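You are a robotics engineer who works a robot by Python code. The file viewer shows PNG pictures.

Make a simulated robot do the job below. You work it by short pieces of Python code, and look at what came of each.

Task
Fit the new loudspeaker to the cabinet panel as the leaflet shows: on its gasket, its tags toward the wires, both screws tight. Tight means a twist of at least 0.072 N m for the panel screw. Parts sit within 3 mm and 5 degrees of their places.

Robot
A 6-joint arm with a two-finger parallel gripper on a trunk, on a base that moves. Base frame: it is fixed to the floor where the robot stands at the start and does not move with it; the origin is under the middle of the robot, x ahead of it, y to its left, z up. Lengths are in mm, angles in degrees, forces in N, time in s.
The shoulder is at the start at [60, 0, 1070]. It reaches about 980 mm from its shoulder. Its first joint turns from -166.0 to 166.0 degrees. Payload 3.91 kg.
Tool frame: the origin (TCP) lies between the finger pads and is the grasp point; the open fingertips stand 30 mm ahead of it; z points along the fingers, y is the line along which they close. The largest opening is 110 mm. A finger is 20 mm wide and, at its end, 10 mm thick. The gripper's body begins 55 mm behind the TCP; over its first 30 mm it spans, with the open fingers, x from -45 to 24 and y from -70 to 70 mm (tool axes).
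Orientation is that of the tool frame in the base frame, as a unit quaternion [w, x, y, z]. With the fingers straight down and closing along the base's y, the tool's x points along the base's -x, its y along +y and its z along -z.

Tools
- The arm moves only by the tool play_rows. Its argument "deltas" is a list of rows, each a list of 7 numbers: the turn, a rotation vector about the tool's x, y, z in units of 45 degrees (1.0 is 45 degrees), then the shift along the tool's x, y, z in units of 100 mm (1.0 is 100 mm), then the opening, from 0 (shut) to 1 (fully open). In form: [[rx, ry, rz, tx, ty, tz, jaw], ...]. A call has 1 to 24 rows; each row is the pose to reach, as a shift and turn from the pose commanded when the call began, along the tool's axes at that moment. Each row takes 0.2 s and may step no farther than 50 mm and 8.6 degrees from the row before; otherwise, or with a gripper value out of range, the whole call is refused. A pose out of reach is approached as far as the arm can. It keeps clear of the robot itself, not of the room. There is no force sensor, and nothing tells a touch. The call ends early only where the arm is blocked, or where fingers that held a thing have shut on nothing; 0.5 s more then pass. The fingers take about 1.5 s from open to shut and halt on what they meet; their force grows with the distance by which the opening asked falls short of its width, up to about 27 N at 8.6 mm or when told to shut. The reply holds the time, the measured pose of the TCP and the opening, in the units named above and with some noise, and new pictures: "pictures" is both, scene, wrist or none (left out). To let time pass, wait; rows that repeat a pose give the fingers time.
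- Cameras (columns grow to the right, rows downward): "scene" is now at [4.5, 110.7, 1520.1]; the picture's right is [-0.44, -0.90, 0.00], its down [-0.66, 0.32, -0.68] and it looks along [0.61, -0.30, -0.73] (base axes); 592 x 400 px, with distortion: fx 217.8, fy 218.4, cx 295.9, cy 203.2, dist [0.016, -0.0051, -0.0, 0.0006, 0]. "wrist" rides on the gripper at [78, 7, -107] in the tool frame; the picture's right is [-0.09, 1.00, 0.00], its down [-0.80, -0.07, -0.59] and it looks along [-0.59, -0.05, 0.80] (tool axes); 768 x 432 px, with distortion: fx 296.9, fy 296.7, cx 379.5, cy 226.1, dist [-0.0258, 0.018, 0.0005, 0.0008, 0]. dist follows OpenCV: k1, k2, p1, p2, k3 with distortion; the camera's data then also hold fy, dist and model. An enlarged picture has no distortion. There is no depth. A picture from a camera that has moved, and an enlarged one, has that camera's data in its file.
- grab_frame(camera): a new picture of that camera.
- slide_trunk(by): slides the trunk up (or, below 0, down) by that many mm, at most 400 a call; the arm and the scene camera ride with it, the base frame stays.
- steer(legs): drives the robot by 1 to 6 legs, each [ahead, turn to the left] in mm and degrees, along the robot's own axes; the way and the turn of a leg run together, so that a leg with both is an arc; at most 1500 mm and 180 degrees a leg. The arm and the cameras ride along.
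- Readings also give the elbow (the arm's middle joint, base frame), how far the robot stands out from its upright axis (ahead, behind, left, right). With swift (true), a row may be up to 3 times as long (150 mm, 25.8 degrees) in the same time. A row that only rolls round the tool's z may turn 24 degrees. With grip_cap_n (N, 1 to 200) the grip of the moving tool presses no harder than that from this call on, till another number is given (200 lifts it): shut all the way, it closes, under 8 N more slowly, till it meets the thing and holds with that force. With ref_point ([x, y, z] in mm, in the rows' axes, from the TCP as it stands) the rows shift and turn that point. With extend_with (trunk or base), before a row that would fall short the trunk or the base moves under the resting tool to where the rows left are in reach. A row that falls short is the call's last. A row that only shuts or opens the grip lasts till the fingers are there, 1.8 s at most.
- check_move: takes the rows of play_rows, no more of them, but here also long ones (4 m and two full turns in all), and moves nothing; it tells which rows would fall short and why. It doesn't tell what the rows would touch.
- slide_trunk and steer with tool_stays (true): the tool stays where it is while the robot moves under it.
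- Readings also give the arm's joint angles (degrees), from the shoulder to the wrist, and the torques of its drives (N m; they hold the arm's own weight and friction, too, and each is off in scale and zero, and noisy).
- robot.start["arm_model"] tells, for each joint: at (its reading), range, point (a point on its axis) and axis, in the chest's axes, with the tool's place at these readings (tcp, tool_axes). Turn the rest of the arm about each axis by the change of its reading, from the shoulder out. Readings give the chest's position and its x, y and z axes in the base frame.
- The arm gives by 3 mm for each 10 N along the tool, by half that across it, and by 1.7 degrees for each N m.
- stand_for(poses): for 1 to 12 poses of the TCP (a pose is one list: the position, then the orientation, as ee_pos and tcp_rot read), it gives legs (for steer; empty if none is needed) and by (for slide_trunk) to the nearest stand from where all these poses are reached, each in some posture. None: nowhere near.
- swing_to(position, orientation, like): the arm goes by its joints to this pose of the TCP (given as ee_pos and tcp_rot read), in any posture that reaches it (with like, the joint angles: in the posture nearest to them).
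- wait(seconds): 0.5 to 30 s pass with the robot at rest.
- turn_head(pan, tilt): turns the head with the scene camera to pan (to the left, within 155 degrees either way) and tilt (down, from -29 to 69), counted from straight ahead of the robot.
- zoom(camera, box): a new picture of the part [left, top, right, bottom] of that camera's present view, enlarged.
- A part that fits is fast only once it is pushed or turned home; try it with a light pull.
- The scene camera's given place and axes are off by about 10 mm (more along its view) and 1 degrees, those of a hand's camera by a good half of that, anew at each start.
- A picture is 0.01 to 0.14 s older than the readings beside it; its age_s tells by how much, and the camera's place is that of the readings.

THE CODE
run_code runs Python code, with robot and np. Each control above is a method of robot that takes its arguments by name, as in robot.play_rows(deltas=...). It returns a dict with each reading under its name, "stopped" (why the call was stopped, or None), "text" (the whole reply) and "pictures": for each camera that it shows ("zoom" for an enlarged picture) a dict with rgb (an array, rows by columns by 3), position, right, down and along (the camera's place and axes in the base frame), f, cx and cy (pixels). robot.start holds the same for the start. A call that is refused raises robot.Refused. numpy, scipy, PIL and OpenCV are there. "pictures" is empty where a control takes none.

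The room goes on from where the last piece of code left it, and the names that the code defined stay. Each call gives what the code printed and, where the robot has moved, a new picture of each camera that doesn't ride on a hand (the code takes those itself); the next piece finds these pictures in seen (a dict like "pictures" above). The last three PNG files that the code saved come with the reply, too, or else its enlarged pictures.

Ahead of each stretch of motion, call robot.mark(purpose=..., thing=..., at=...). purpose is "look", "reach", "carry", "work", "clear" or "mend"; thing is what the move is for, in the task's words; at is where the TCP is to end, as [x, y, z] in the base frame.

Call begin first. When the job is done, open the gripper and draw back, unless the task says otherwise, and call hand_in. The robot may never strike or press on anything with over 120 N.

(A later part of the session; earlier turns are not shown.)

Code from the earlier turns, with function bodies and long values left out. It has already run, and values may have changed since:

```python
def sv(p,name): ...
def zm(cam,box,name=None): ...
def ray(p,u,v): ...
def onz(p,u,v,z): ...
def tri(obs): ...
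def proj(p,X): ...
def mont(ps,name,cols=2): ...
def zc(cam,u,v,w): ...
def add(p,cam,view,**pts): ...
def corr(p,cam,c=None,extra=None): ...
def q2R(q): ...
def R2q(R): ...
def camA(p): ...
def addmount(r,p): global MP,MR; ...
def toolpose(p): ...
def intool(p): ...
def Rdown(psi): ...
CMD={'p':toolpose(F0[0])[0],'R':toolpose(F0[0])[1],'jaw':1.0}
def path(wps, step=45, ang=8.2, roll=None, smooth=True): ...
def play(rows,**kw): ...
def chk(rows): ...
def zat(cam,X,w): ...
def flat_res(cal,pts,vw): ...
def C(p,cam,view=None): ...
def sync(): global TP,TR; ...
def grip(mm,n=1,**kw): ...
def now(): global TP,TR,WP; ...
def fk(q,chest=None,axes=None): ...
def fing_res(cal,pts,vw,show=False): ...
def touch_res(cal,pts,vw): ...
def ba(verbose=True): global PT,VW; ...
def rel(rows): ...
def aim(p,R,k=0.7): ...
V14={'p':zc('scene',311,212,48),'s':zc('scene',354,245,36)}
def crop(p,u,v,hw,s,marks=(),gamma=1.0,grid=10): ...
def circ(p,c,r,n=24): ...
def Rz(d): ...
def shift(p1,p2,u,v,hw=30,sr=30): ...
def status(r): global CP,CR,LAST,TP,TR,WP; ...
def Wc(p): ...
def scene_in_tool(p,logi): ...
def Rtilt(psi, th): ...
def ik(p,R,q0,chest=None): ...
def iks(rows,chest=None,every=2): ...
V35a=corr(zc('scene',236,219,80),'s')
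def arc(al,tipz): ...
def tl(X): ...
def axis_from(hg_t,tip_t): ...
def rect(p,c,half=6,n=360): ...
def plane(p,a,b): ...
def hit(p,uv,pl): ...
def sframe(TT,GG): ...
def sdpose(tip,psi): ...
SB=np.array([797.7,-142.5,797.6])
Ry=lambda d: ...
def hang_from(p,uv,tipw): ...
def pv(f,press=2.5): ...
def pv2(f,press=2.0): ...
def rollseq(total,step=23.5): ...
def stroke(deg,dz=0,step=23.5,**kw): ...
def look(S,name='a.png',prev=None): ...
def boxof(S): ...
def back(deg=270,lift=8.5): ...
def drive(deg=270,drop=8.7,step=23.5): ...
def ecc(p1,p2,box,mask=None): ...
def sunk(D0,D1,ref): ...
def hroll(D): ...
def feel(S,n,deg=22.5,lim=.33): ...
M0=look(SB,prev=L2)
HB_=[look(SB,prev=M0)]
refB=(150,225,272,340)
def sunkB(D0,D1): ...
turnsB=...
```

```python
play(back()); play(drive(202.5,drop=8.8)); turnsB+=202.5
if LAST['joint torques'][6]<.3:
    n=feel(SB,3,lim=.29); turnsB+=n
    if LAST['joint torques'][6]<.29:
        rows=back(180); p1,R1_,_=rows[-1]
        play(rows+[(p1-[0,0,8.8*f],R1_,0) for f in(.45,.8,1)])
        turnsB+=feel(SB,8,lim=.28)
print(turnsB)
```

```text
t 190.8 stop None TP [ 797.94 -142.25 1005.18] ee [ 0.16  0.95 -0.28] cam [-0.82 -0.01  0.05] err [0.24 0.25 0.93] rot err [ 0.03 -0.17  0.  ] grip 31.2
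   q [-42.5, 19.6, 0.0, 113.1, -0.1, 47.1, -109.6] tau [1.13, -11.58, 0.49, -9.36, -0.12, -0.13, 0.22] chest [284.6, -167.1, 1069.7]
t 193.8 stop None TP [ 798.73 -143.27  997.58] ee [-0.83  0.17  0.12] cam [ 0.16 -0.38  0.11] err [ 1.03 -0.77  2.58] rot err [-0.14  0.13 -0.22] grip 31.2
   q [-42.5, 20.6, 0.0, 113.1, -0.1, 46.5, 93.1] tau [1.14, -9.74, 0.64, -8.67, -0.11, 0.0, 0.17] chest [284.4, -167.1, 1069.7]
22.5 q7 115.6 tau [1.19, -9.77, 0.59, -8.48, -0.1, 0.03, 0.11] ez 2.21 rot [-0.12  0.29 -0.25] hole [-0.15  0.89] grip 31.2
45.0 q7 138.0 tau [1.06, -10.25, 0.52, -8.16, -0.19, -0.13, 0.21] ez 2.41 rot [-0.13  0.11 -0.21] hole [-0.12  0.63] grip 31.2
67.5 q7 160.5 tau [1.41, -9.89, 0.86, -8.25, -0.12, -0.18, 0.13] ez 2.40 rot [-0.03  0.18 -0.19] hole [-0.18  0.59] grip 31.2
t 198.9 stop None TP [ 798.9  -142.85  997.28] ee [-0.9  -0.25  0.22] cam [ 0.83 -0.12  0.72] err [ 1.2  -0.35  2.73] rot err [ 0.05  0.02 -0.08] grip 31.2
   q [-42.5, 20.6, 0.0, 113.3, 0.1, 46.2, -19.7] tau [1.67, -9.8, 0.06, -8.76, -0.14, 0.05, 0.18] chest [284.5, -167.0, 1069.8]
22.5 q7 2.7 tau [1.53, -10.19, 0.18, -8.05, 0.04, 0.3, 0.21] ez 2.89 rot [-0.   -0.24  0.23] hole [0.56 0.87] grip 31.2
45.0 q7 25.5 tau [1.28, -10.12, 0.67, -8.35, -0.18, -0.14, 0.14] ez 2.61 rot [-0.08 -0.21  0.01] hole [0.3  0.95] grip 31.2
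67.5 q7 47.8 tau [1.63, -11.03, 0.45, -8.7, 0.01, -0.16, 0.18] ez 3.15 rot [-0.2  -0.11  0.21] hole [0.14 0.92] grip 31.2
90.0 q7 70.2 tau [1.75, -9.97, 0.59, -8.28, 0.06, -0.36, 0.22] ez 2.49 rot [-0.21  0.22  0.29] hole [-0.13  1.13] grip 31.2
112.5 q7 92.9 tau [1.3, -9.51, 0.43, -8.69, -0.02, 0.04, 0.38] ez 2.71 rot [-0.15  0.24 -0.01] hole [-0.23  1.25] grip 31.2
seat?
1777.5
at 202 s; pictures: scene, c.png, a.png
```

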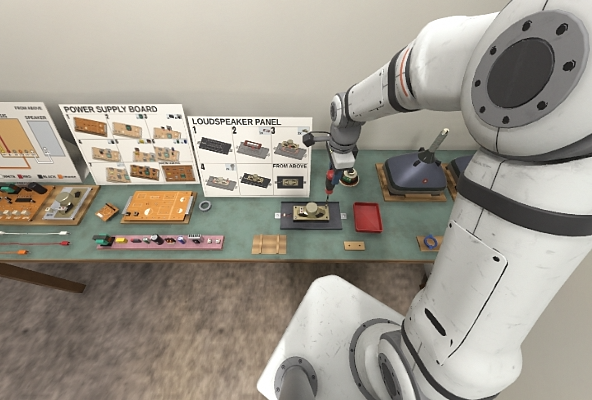

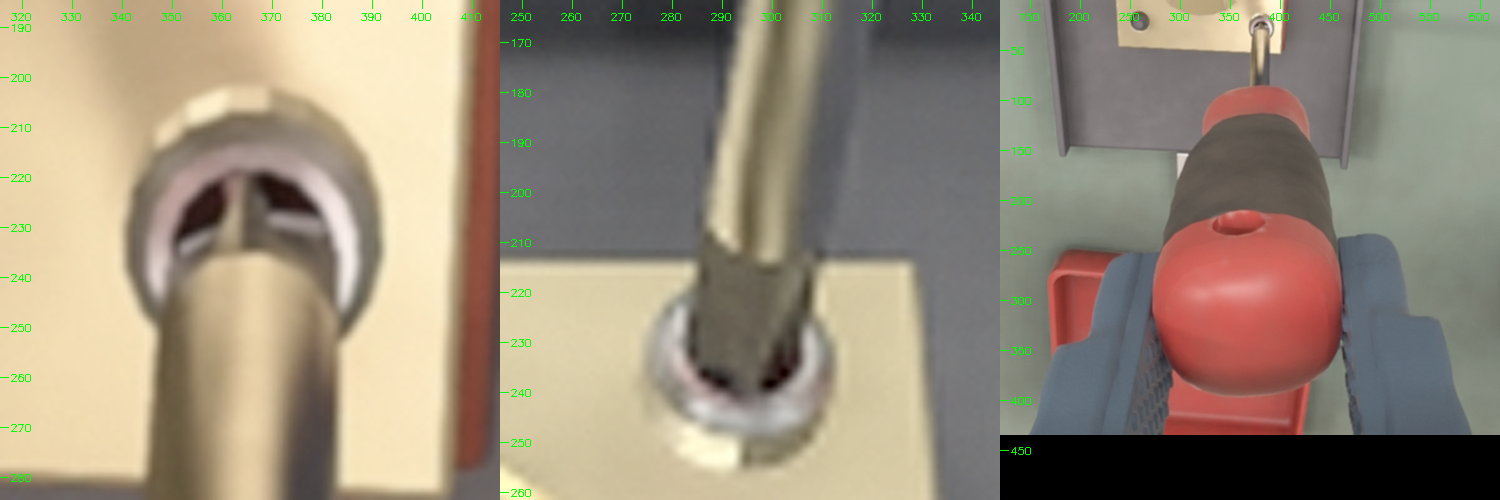

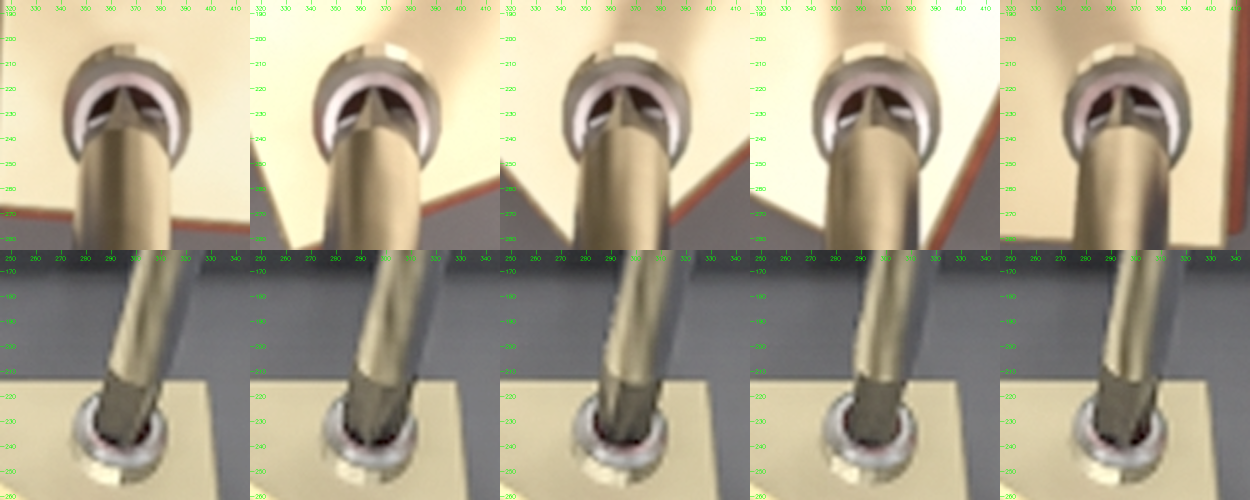

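```python
Lb=look(SB,name='c.png')
play([(CMD['p'],CMD['R']@Rz(d),0) for d in (3,6)]); turnsB+=6
tB2=[LAST['joint torques'][6]]+[robot.wait(seconds=0.5)['joint torques'][6] for k in range(2)]; print(tB2)
L6=look(SB,prev=Lb); print(hroll(L6))
tipw=SB-[0,0,7.7]; hg=hang_from(L6['h'],(358,222.3),tipw); print(tl(tipw),axis_from(tl(hg),tl(tipw)))
```

```text
t 202.8 stop None TP [ 798.83 -142.73  996.97] ee [-0.33  0.43 -0.17] cam [-0.1  -0.2   0.65] err [ 1.13 -0.23  2.67] rot err [-0.13  0.29  0.34] grip 31.2
   q [-42.5, 20.7, 0.0, 113.1, -0.1, 46.5, 98.6] tau [1.66, -10.07, 0.54, -8.39, 0.08, -0.1, 0.31] chest [284.4, -167.0, 1069.7]
[0.31, 0.37, 0.29]
[-0.1   1.17]
[  0.71  -0.09 207.08] (np.float64(-1.656860918569164), array([ 6.26, -0.38, 15.16]), np.float64(192.59999999999994))
at 204 s; pictures: scene, c.png, a.png
```

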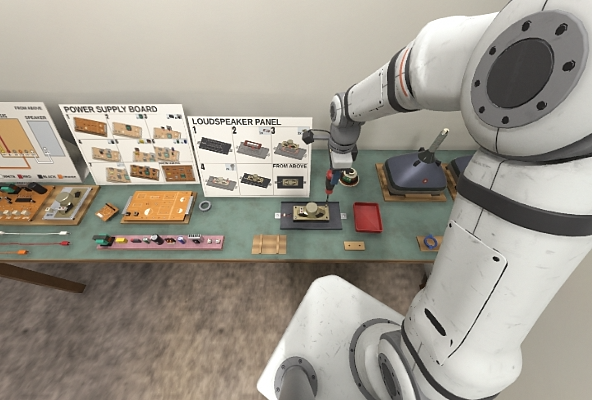

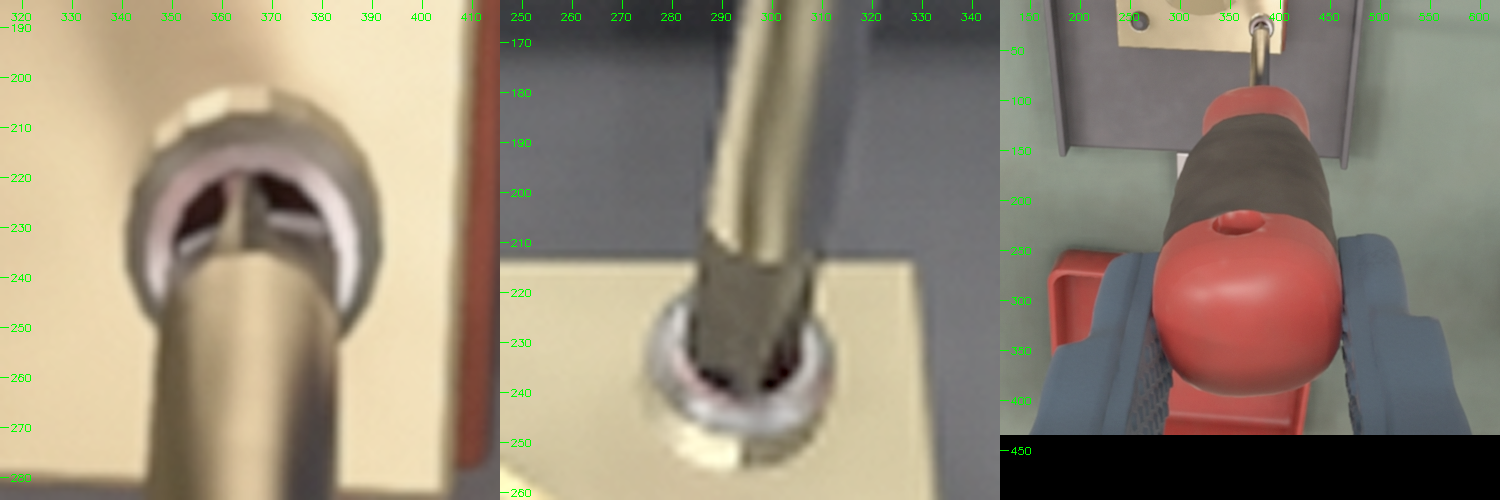

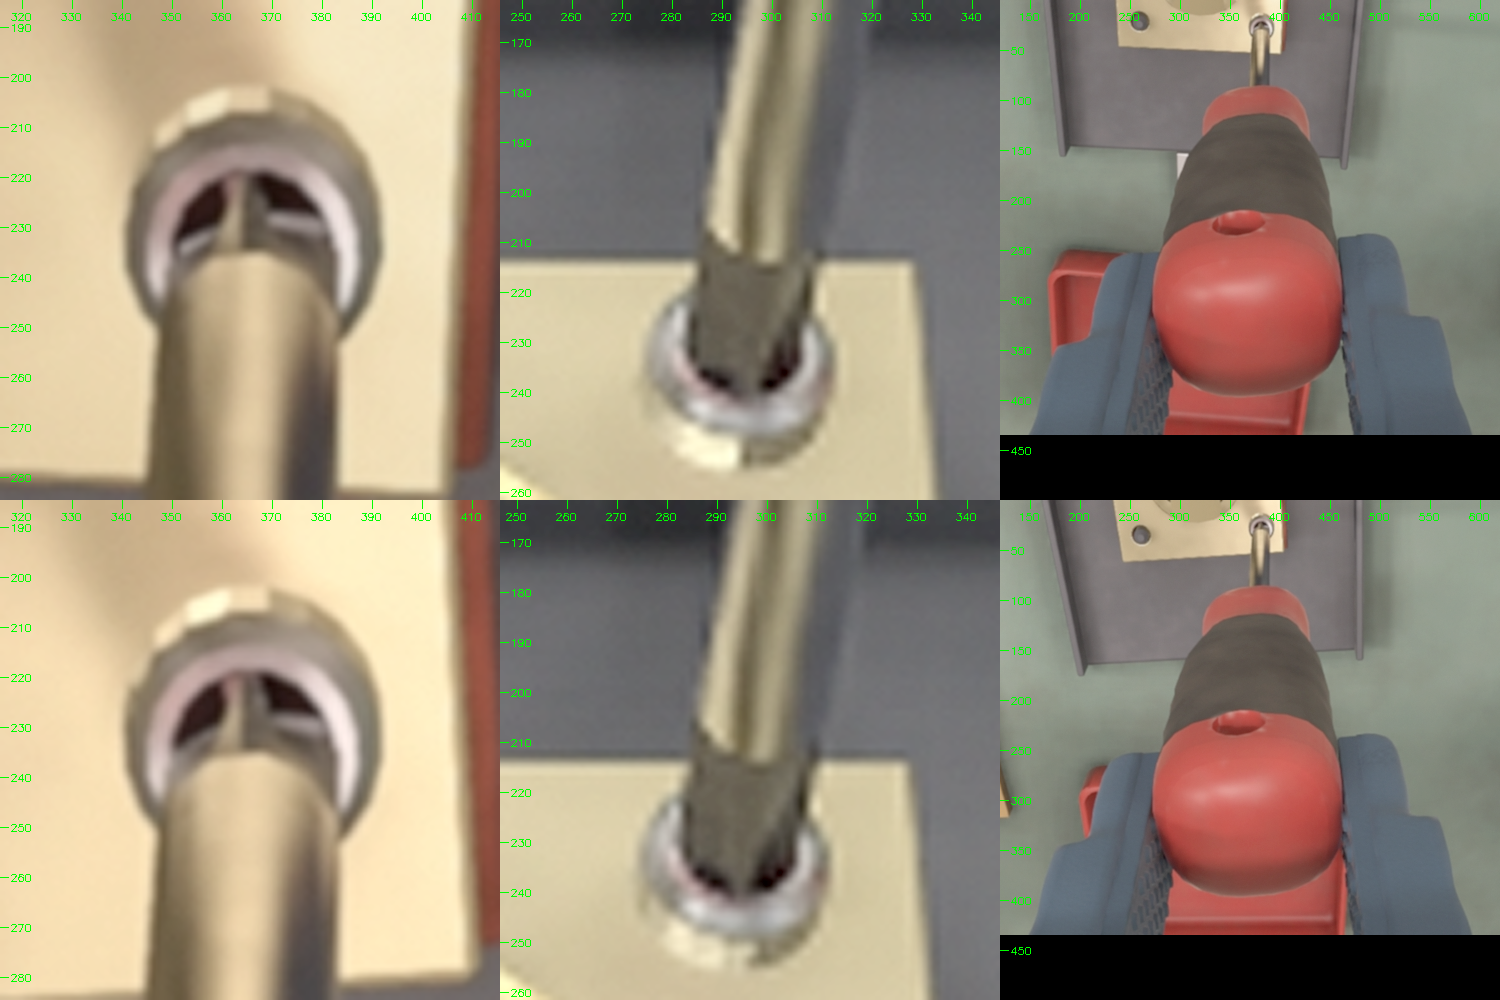

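```python
robot.mark(purpose='carry',thing='screwdriver',at=[766,99,790])
TT=np.array([.7,0,207.1]); SPSI=88.65; RG=Rtilt(SPSI,42); dh=np.array([np.cos(np.radians(SPSI)),np.sin(np.radians(SPSI)),0])
t0=CMD['p']+CMD['R']@TT; T1=np.array([770.2,306,762.5]); psi0=np.degrees(np.arctan2(CMD['R'][1,0],CMD['R'][0,0])); print(psi0)
fs=[0,0,.005,.03,.08,.16,.26,.36,.46,.56,.66,.76,.85,.92,.97,.995,1,1]
zs=[795,810,830,848,860,866,867,864,858,850,840,828,815,800,786,774,766,762.5]
rows=[]
for f,z in zip(fs,zs):
    R=Rtilt(psi0+(SPSI-psi0)*f,90-48*f); t=t0+(T1-t0)*f; t[2]=z; rows.append((t-R@TT,R,0))
PVt=np.array([6.,0,27]); Lp=np.linalg.norm(TT-PVt)
def lay(al): return np.array([*T1[:2],762])-Lp*np.cos(np.radians(al))*dh+[0,0,Lp*np.sin(np.radians(al))]-RG@PVt
rows+=[(lay(al),RG,0) for al in(41.5,38,34,30,26.5,24)]
print([round(float(np.linalg.norm(rows[i+1][0]-rows[i][0]))) for i in range(len(rows)-1)]); iks(rows,every=4); chk(rows)
play(rows)
W50={'h':Wc(zc('wrist',376,170,256)),'f':Wc(WP)}; V50=corr(zc('scene',232,212,80),'s')
mont(list(W50.values())+[V50],'a.png')
```

```text
88.49999999999997
[15, 20, 19, 18, 23, 28, 29, 31, 33, 35, 38, 36, 32, 26, 17, 9, 4, 7, 11, 13, 13, 11, 8]
0 [ 797.7 -142.5 1002.1] [-42.  20.   0. 113.   0.  47.  99.]
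4 [ 795.14 -120.54 1066.59] [-44.  15.   0. 109.   5.  55.  97.]
8 [ 783.1   -14.29 1049.65] [-49.  16.   0. 112.  29.  49.  86.]
12 [771.07 103.02 971.32] [-57.  28.   0. 116.  69.  40.  56.]
16 [766.56 151.67 904.06] [-60.  39.   0. 116.  91.  42.  36.]
20 [766.11 132.59 876.36] [-58.  42.   0. 117.  93.  43.  30.]
23 [765.75 117.37 848.89] [-56.  45.   0. 117.  95.  44.  25.]
every row is in reach
t 208.9 stop None TP [766.21 118.04 851.38] ee [-1.51  1.06  0.42] cam [ 0.02 -0.89 -0.5 ] err [0.45 0.66 2.49] rot err [ 0.18  0.01 -0.11] grip 31.2
   q [-56.5, 44.7, 0.0, 116.9, 95.3, 43.7, 24.9] tau [1.59, -13.61, 0.56, -5.2, 0.19, 0.61, 0.1] chest [284.6, -167.1, 1069.7]
at 209 s; pictures: scene, a.png
```

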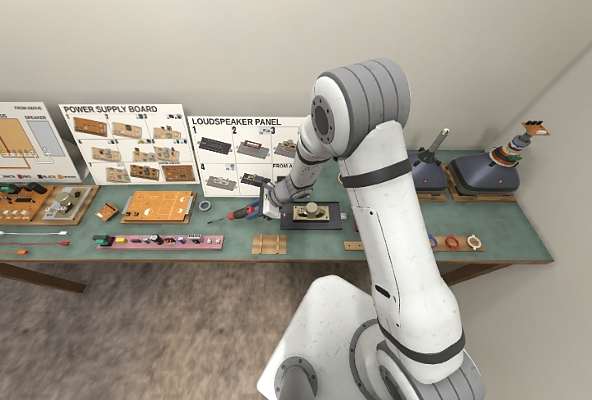

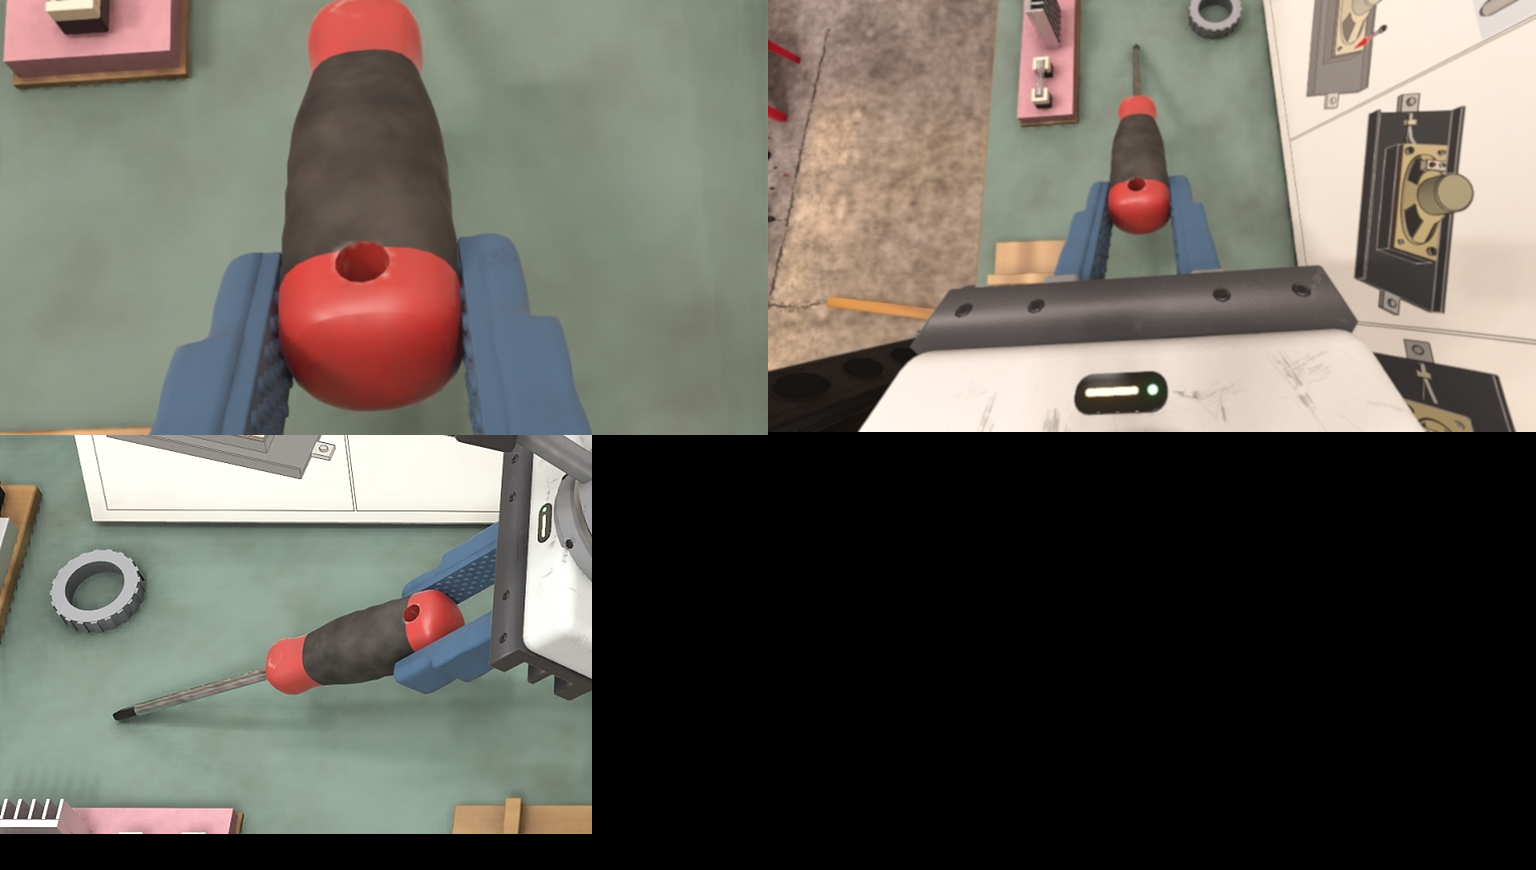

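```python
rows=[(lay(al),RG,0) for al in(21,17,13,9.5,6.8,5.2,4.3)]; print(rows[-1][0])
play(rows)
W51={'h':Wc(zc('wrist',376,170,256)),'f':Wc(WP)}; V51=corr(zc('scene',236,219,80),'s')
mont(list(W51.values())+[V51,V35a],'a.png')
```

```text
[765.4  102.31 789.12]
t 210.6 stop None TP [765.03 102.44 791.76] ee [-1.13  0.86 -0.26] cam [-0.62 -1.16  0.16] err [-0.37  0.13  2.64] rot err [ 0.23 -0.11 -0.28] grip 31.2
   q [-54.8, 52.6, 0.0, 115.5, 100.5, 45.0, 15.6] tau [0.4, -13.63, 0.6, -3.57, -0.31, 0.59, 0.08] chest [284.6, -167.2, 1069.8]
at 211 s; pictures: scene, a.png
```

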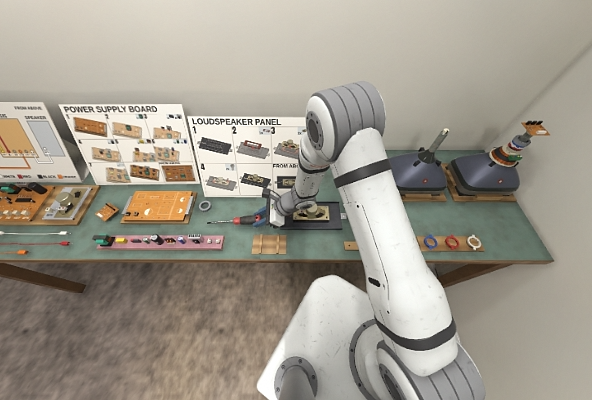

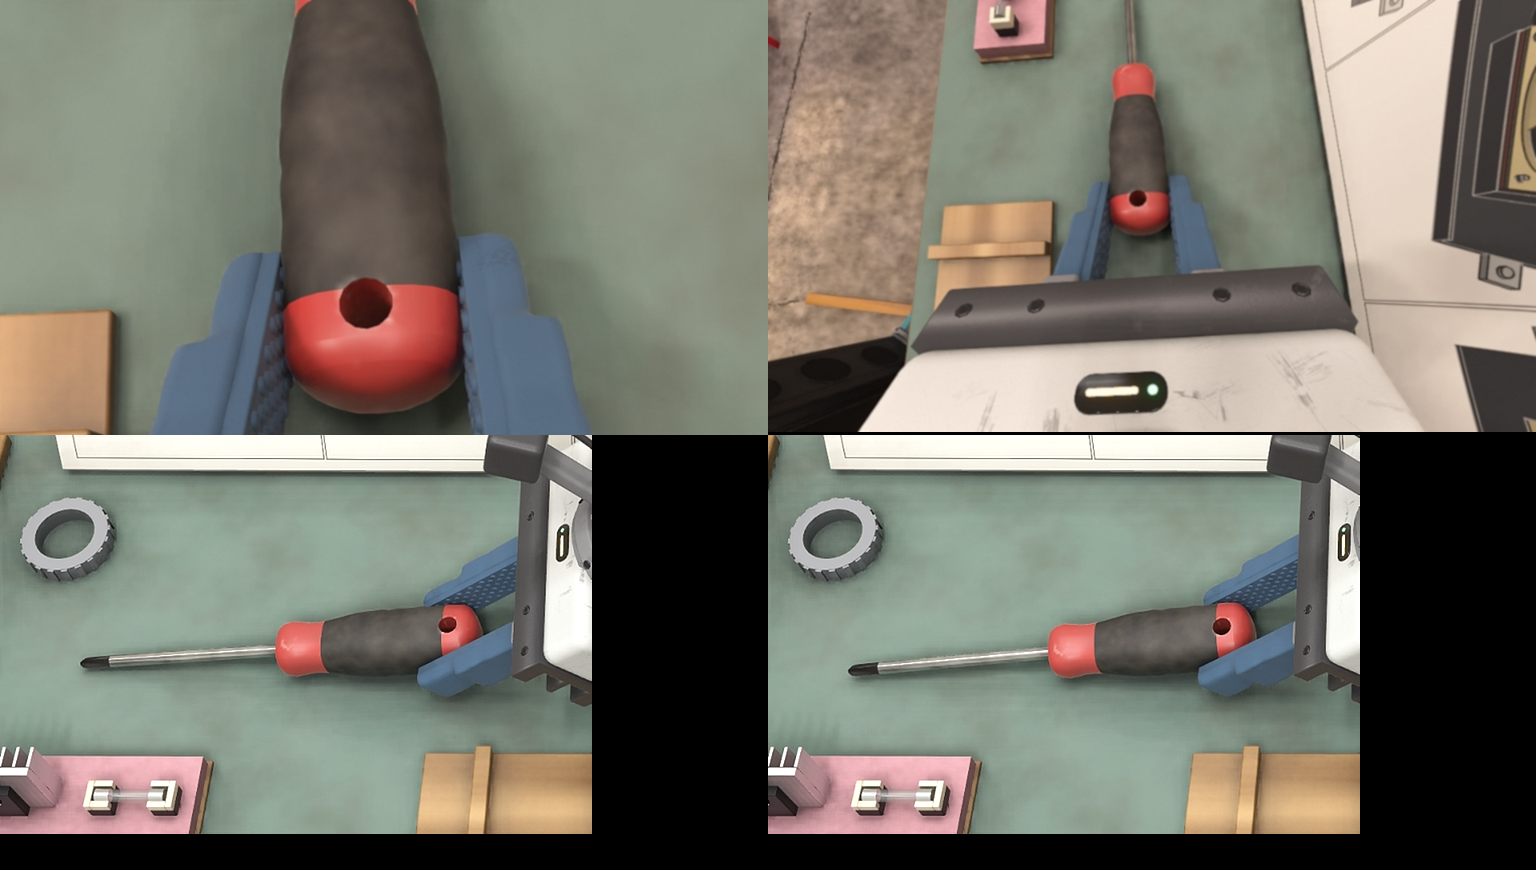

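```python
robot.mark(purpose='clear',thing='screwdriver',at=[680,75,900])
p0=CMD['p']+[0,0,1.5]
rows=[(p0,RG,0),(p0,RG,52/110)]
CMDs=dict(CMD); CMD.update(p=p0,jaw=52/110)
rows+=path([(p0+[0,-12,40],RG,60),((740,82,875),Rtilt(SPSI,55),85),((680,75,900),Rtilt(SPSI,80),110)],step=25)
CMD.update(CMDs); play(rows)
F={'p':corr(zc('scene',311,212,48),'s'),'w':corr(zc('scene',290,222,190),'s'),'l':zc('scene',234,221,64)}
mont([F['p'],V14['p'],F['w'],F['l']],'a.png')
```

```text
t 213.7 stop None TP [679.24  74.92 901.01] ee [-0.74  1.48  0.79] cam [-0.2  -0.62 -0.46] err [-0.76 -0.08  1.01] rot err [-0.06  0.1  -0.22] grip 108.0
   q [-70.1, 26.5, 0.0, 125.2, 20.4, 23.8, 108.2] tau [0.9, -11.61, 0.38, -7.05, 0.13, 0.01, 0.2] chest [284.7, -167.0, 1069.7]
at 214 s; pictures: scene, a.png
```

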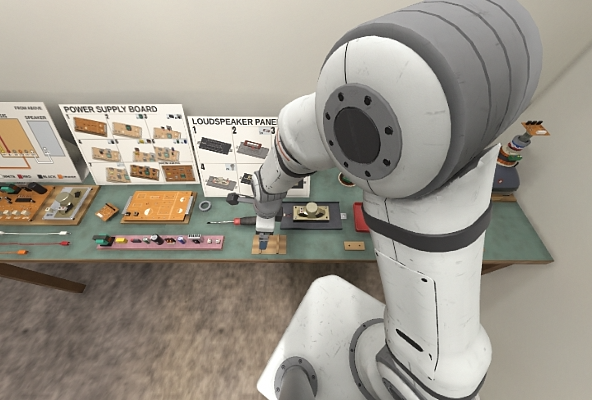

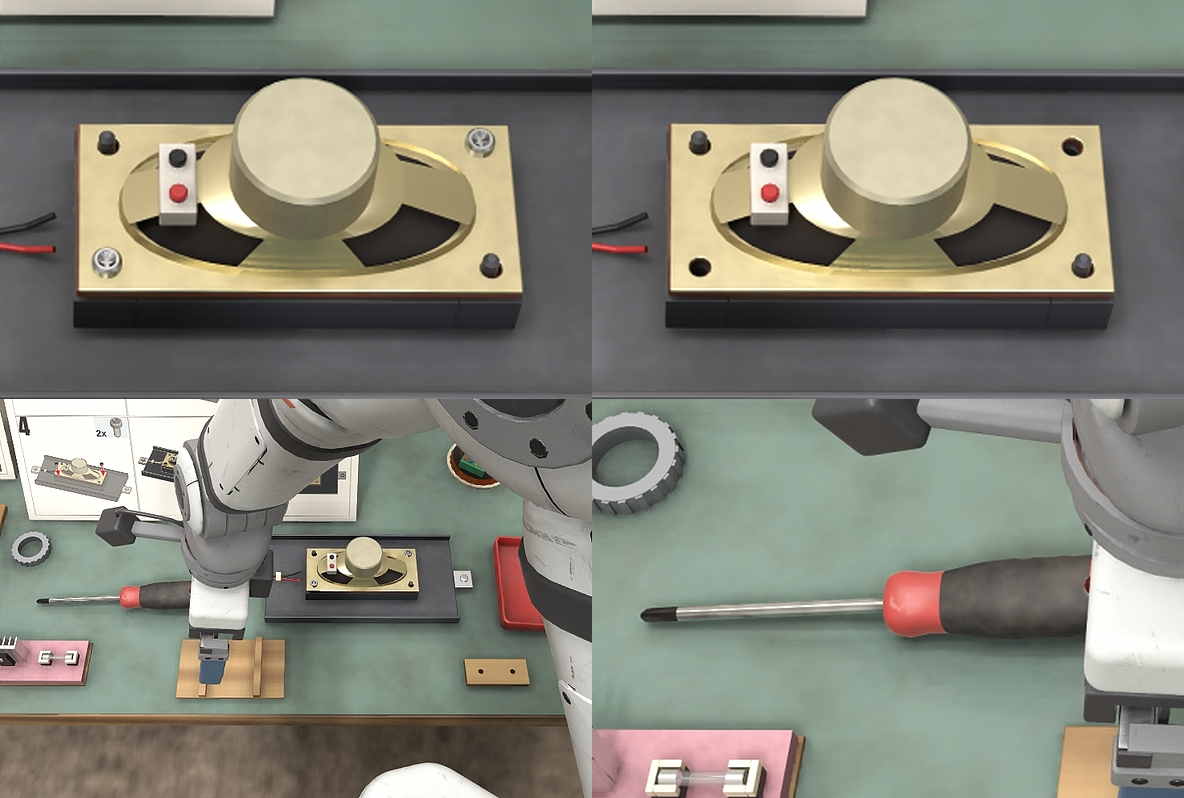

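Request:
hand_in()

```text
Handed in.
```

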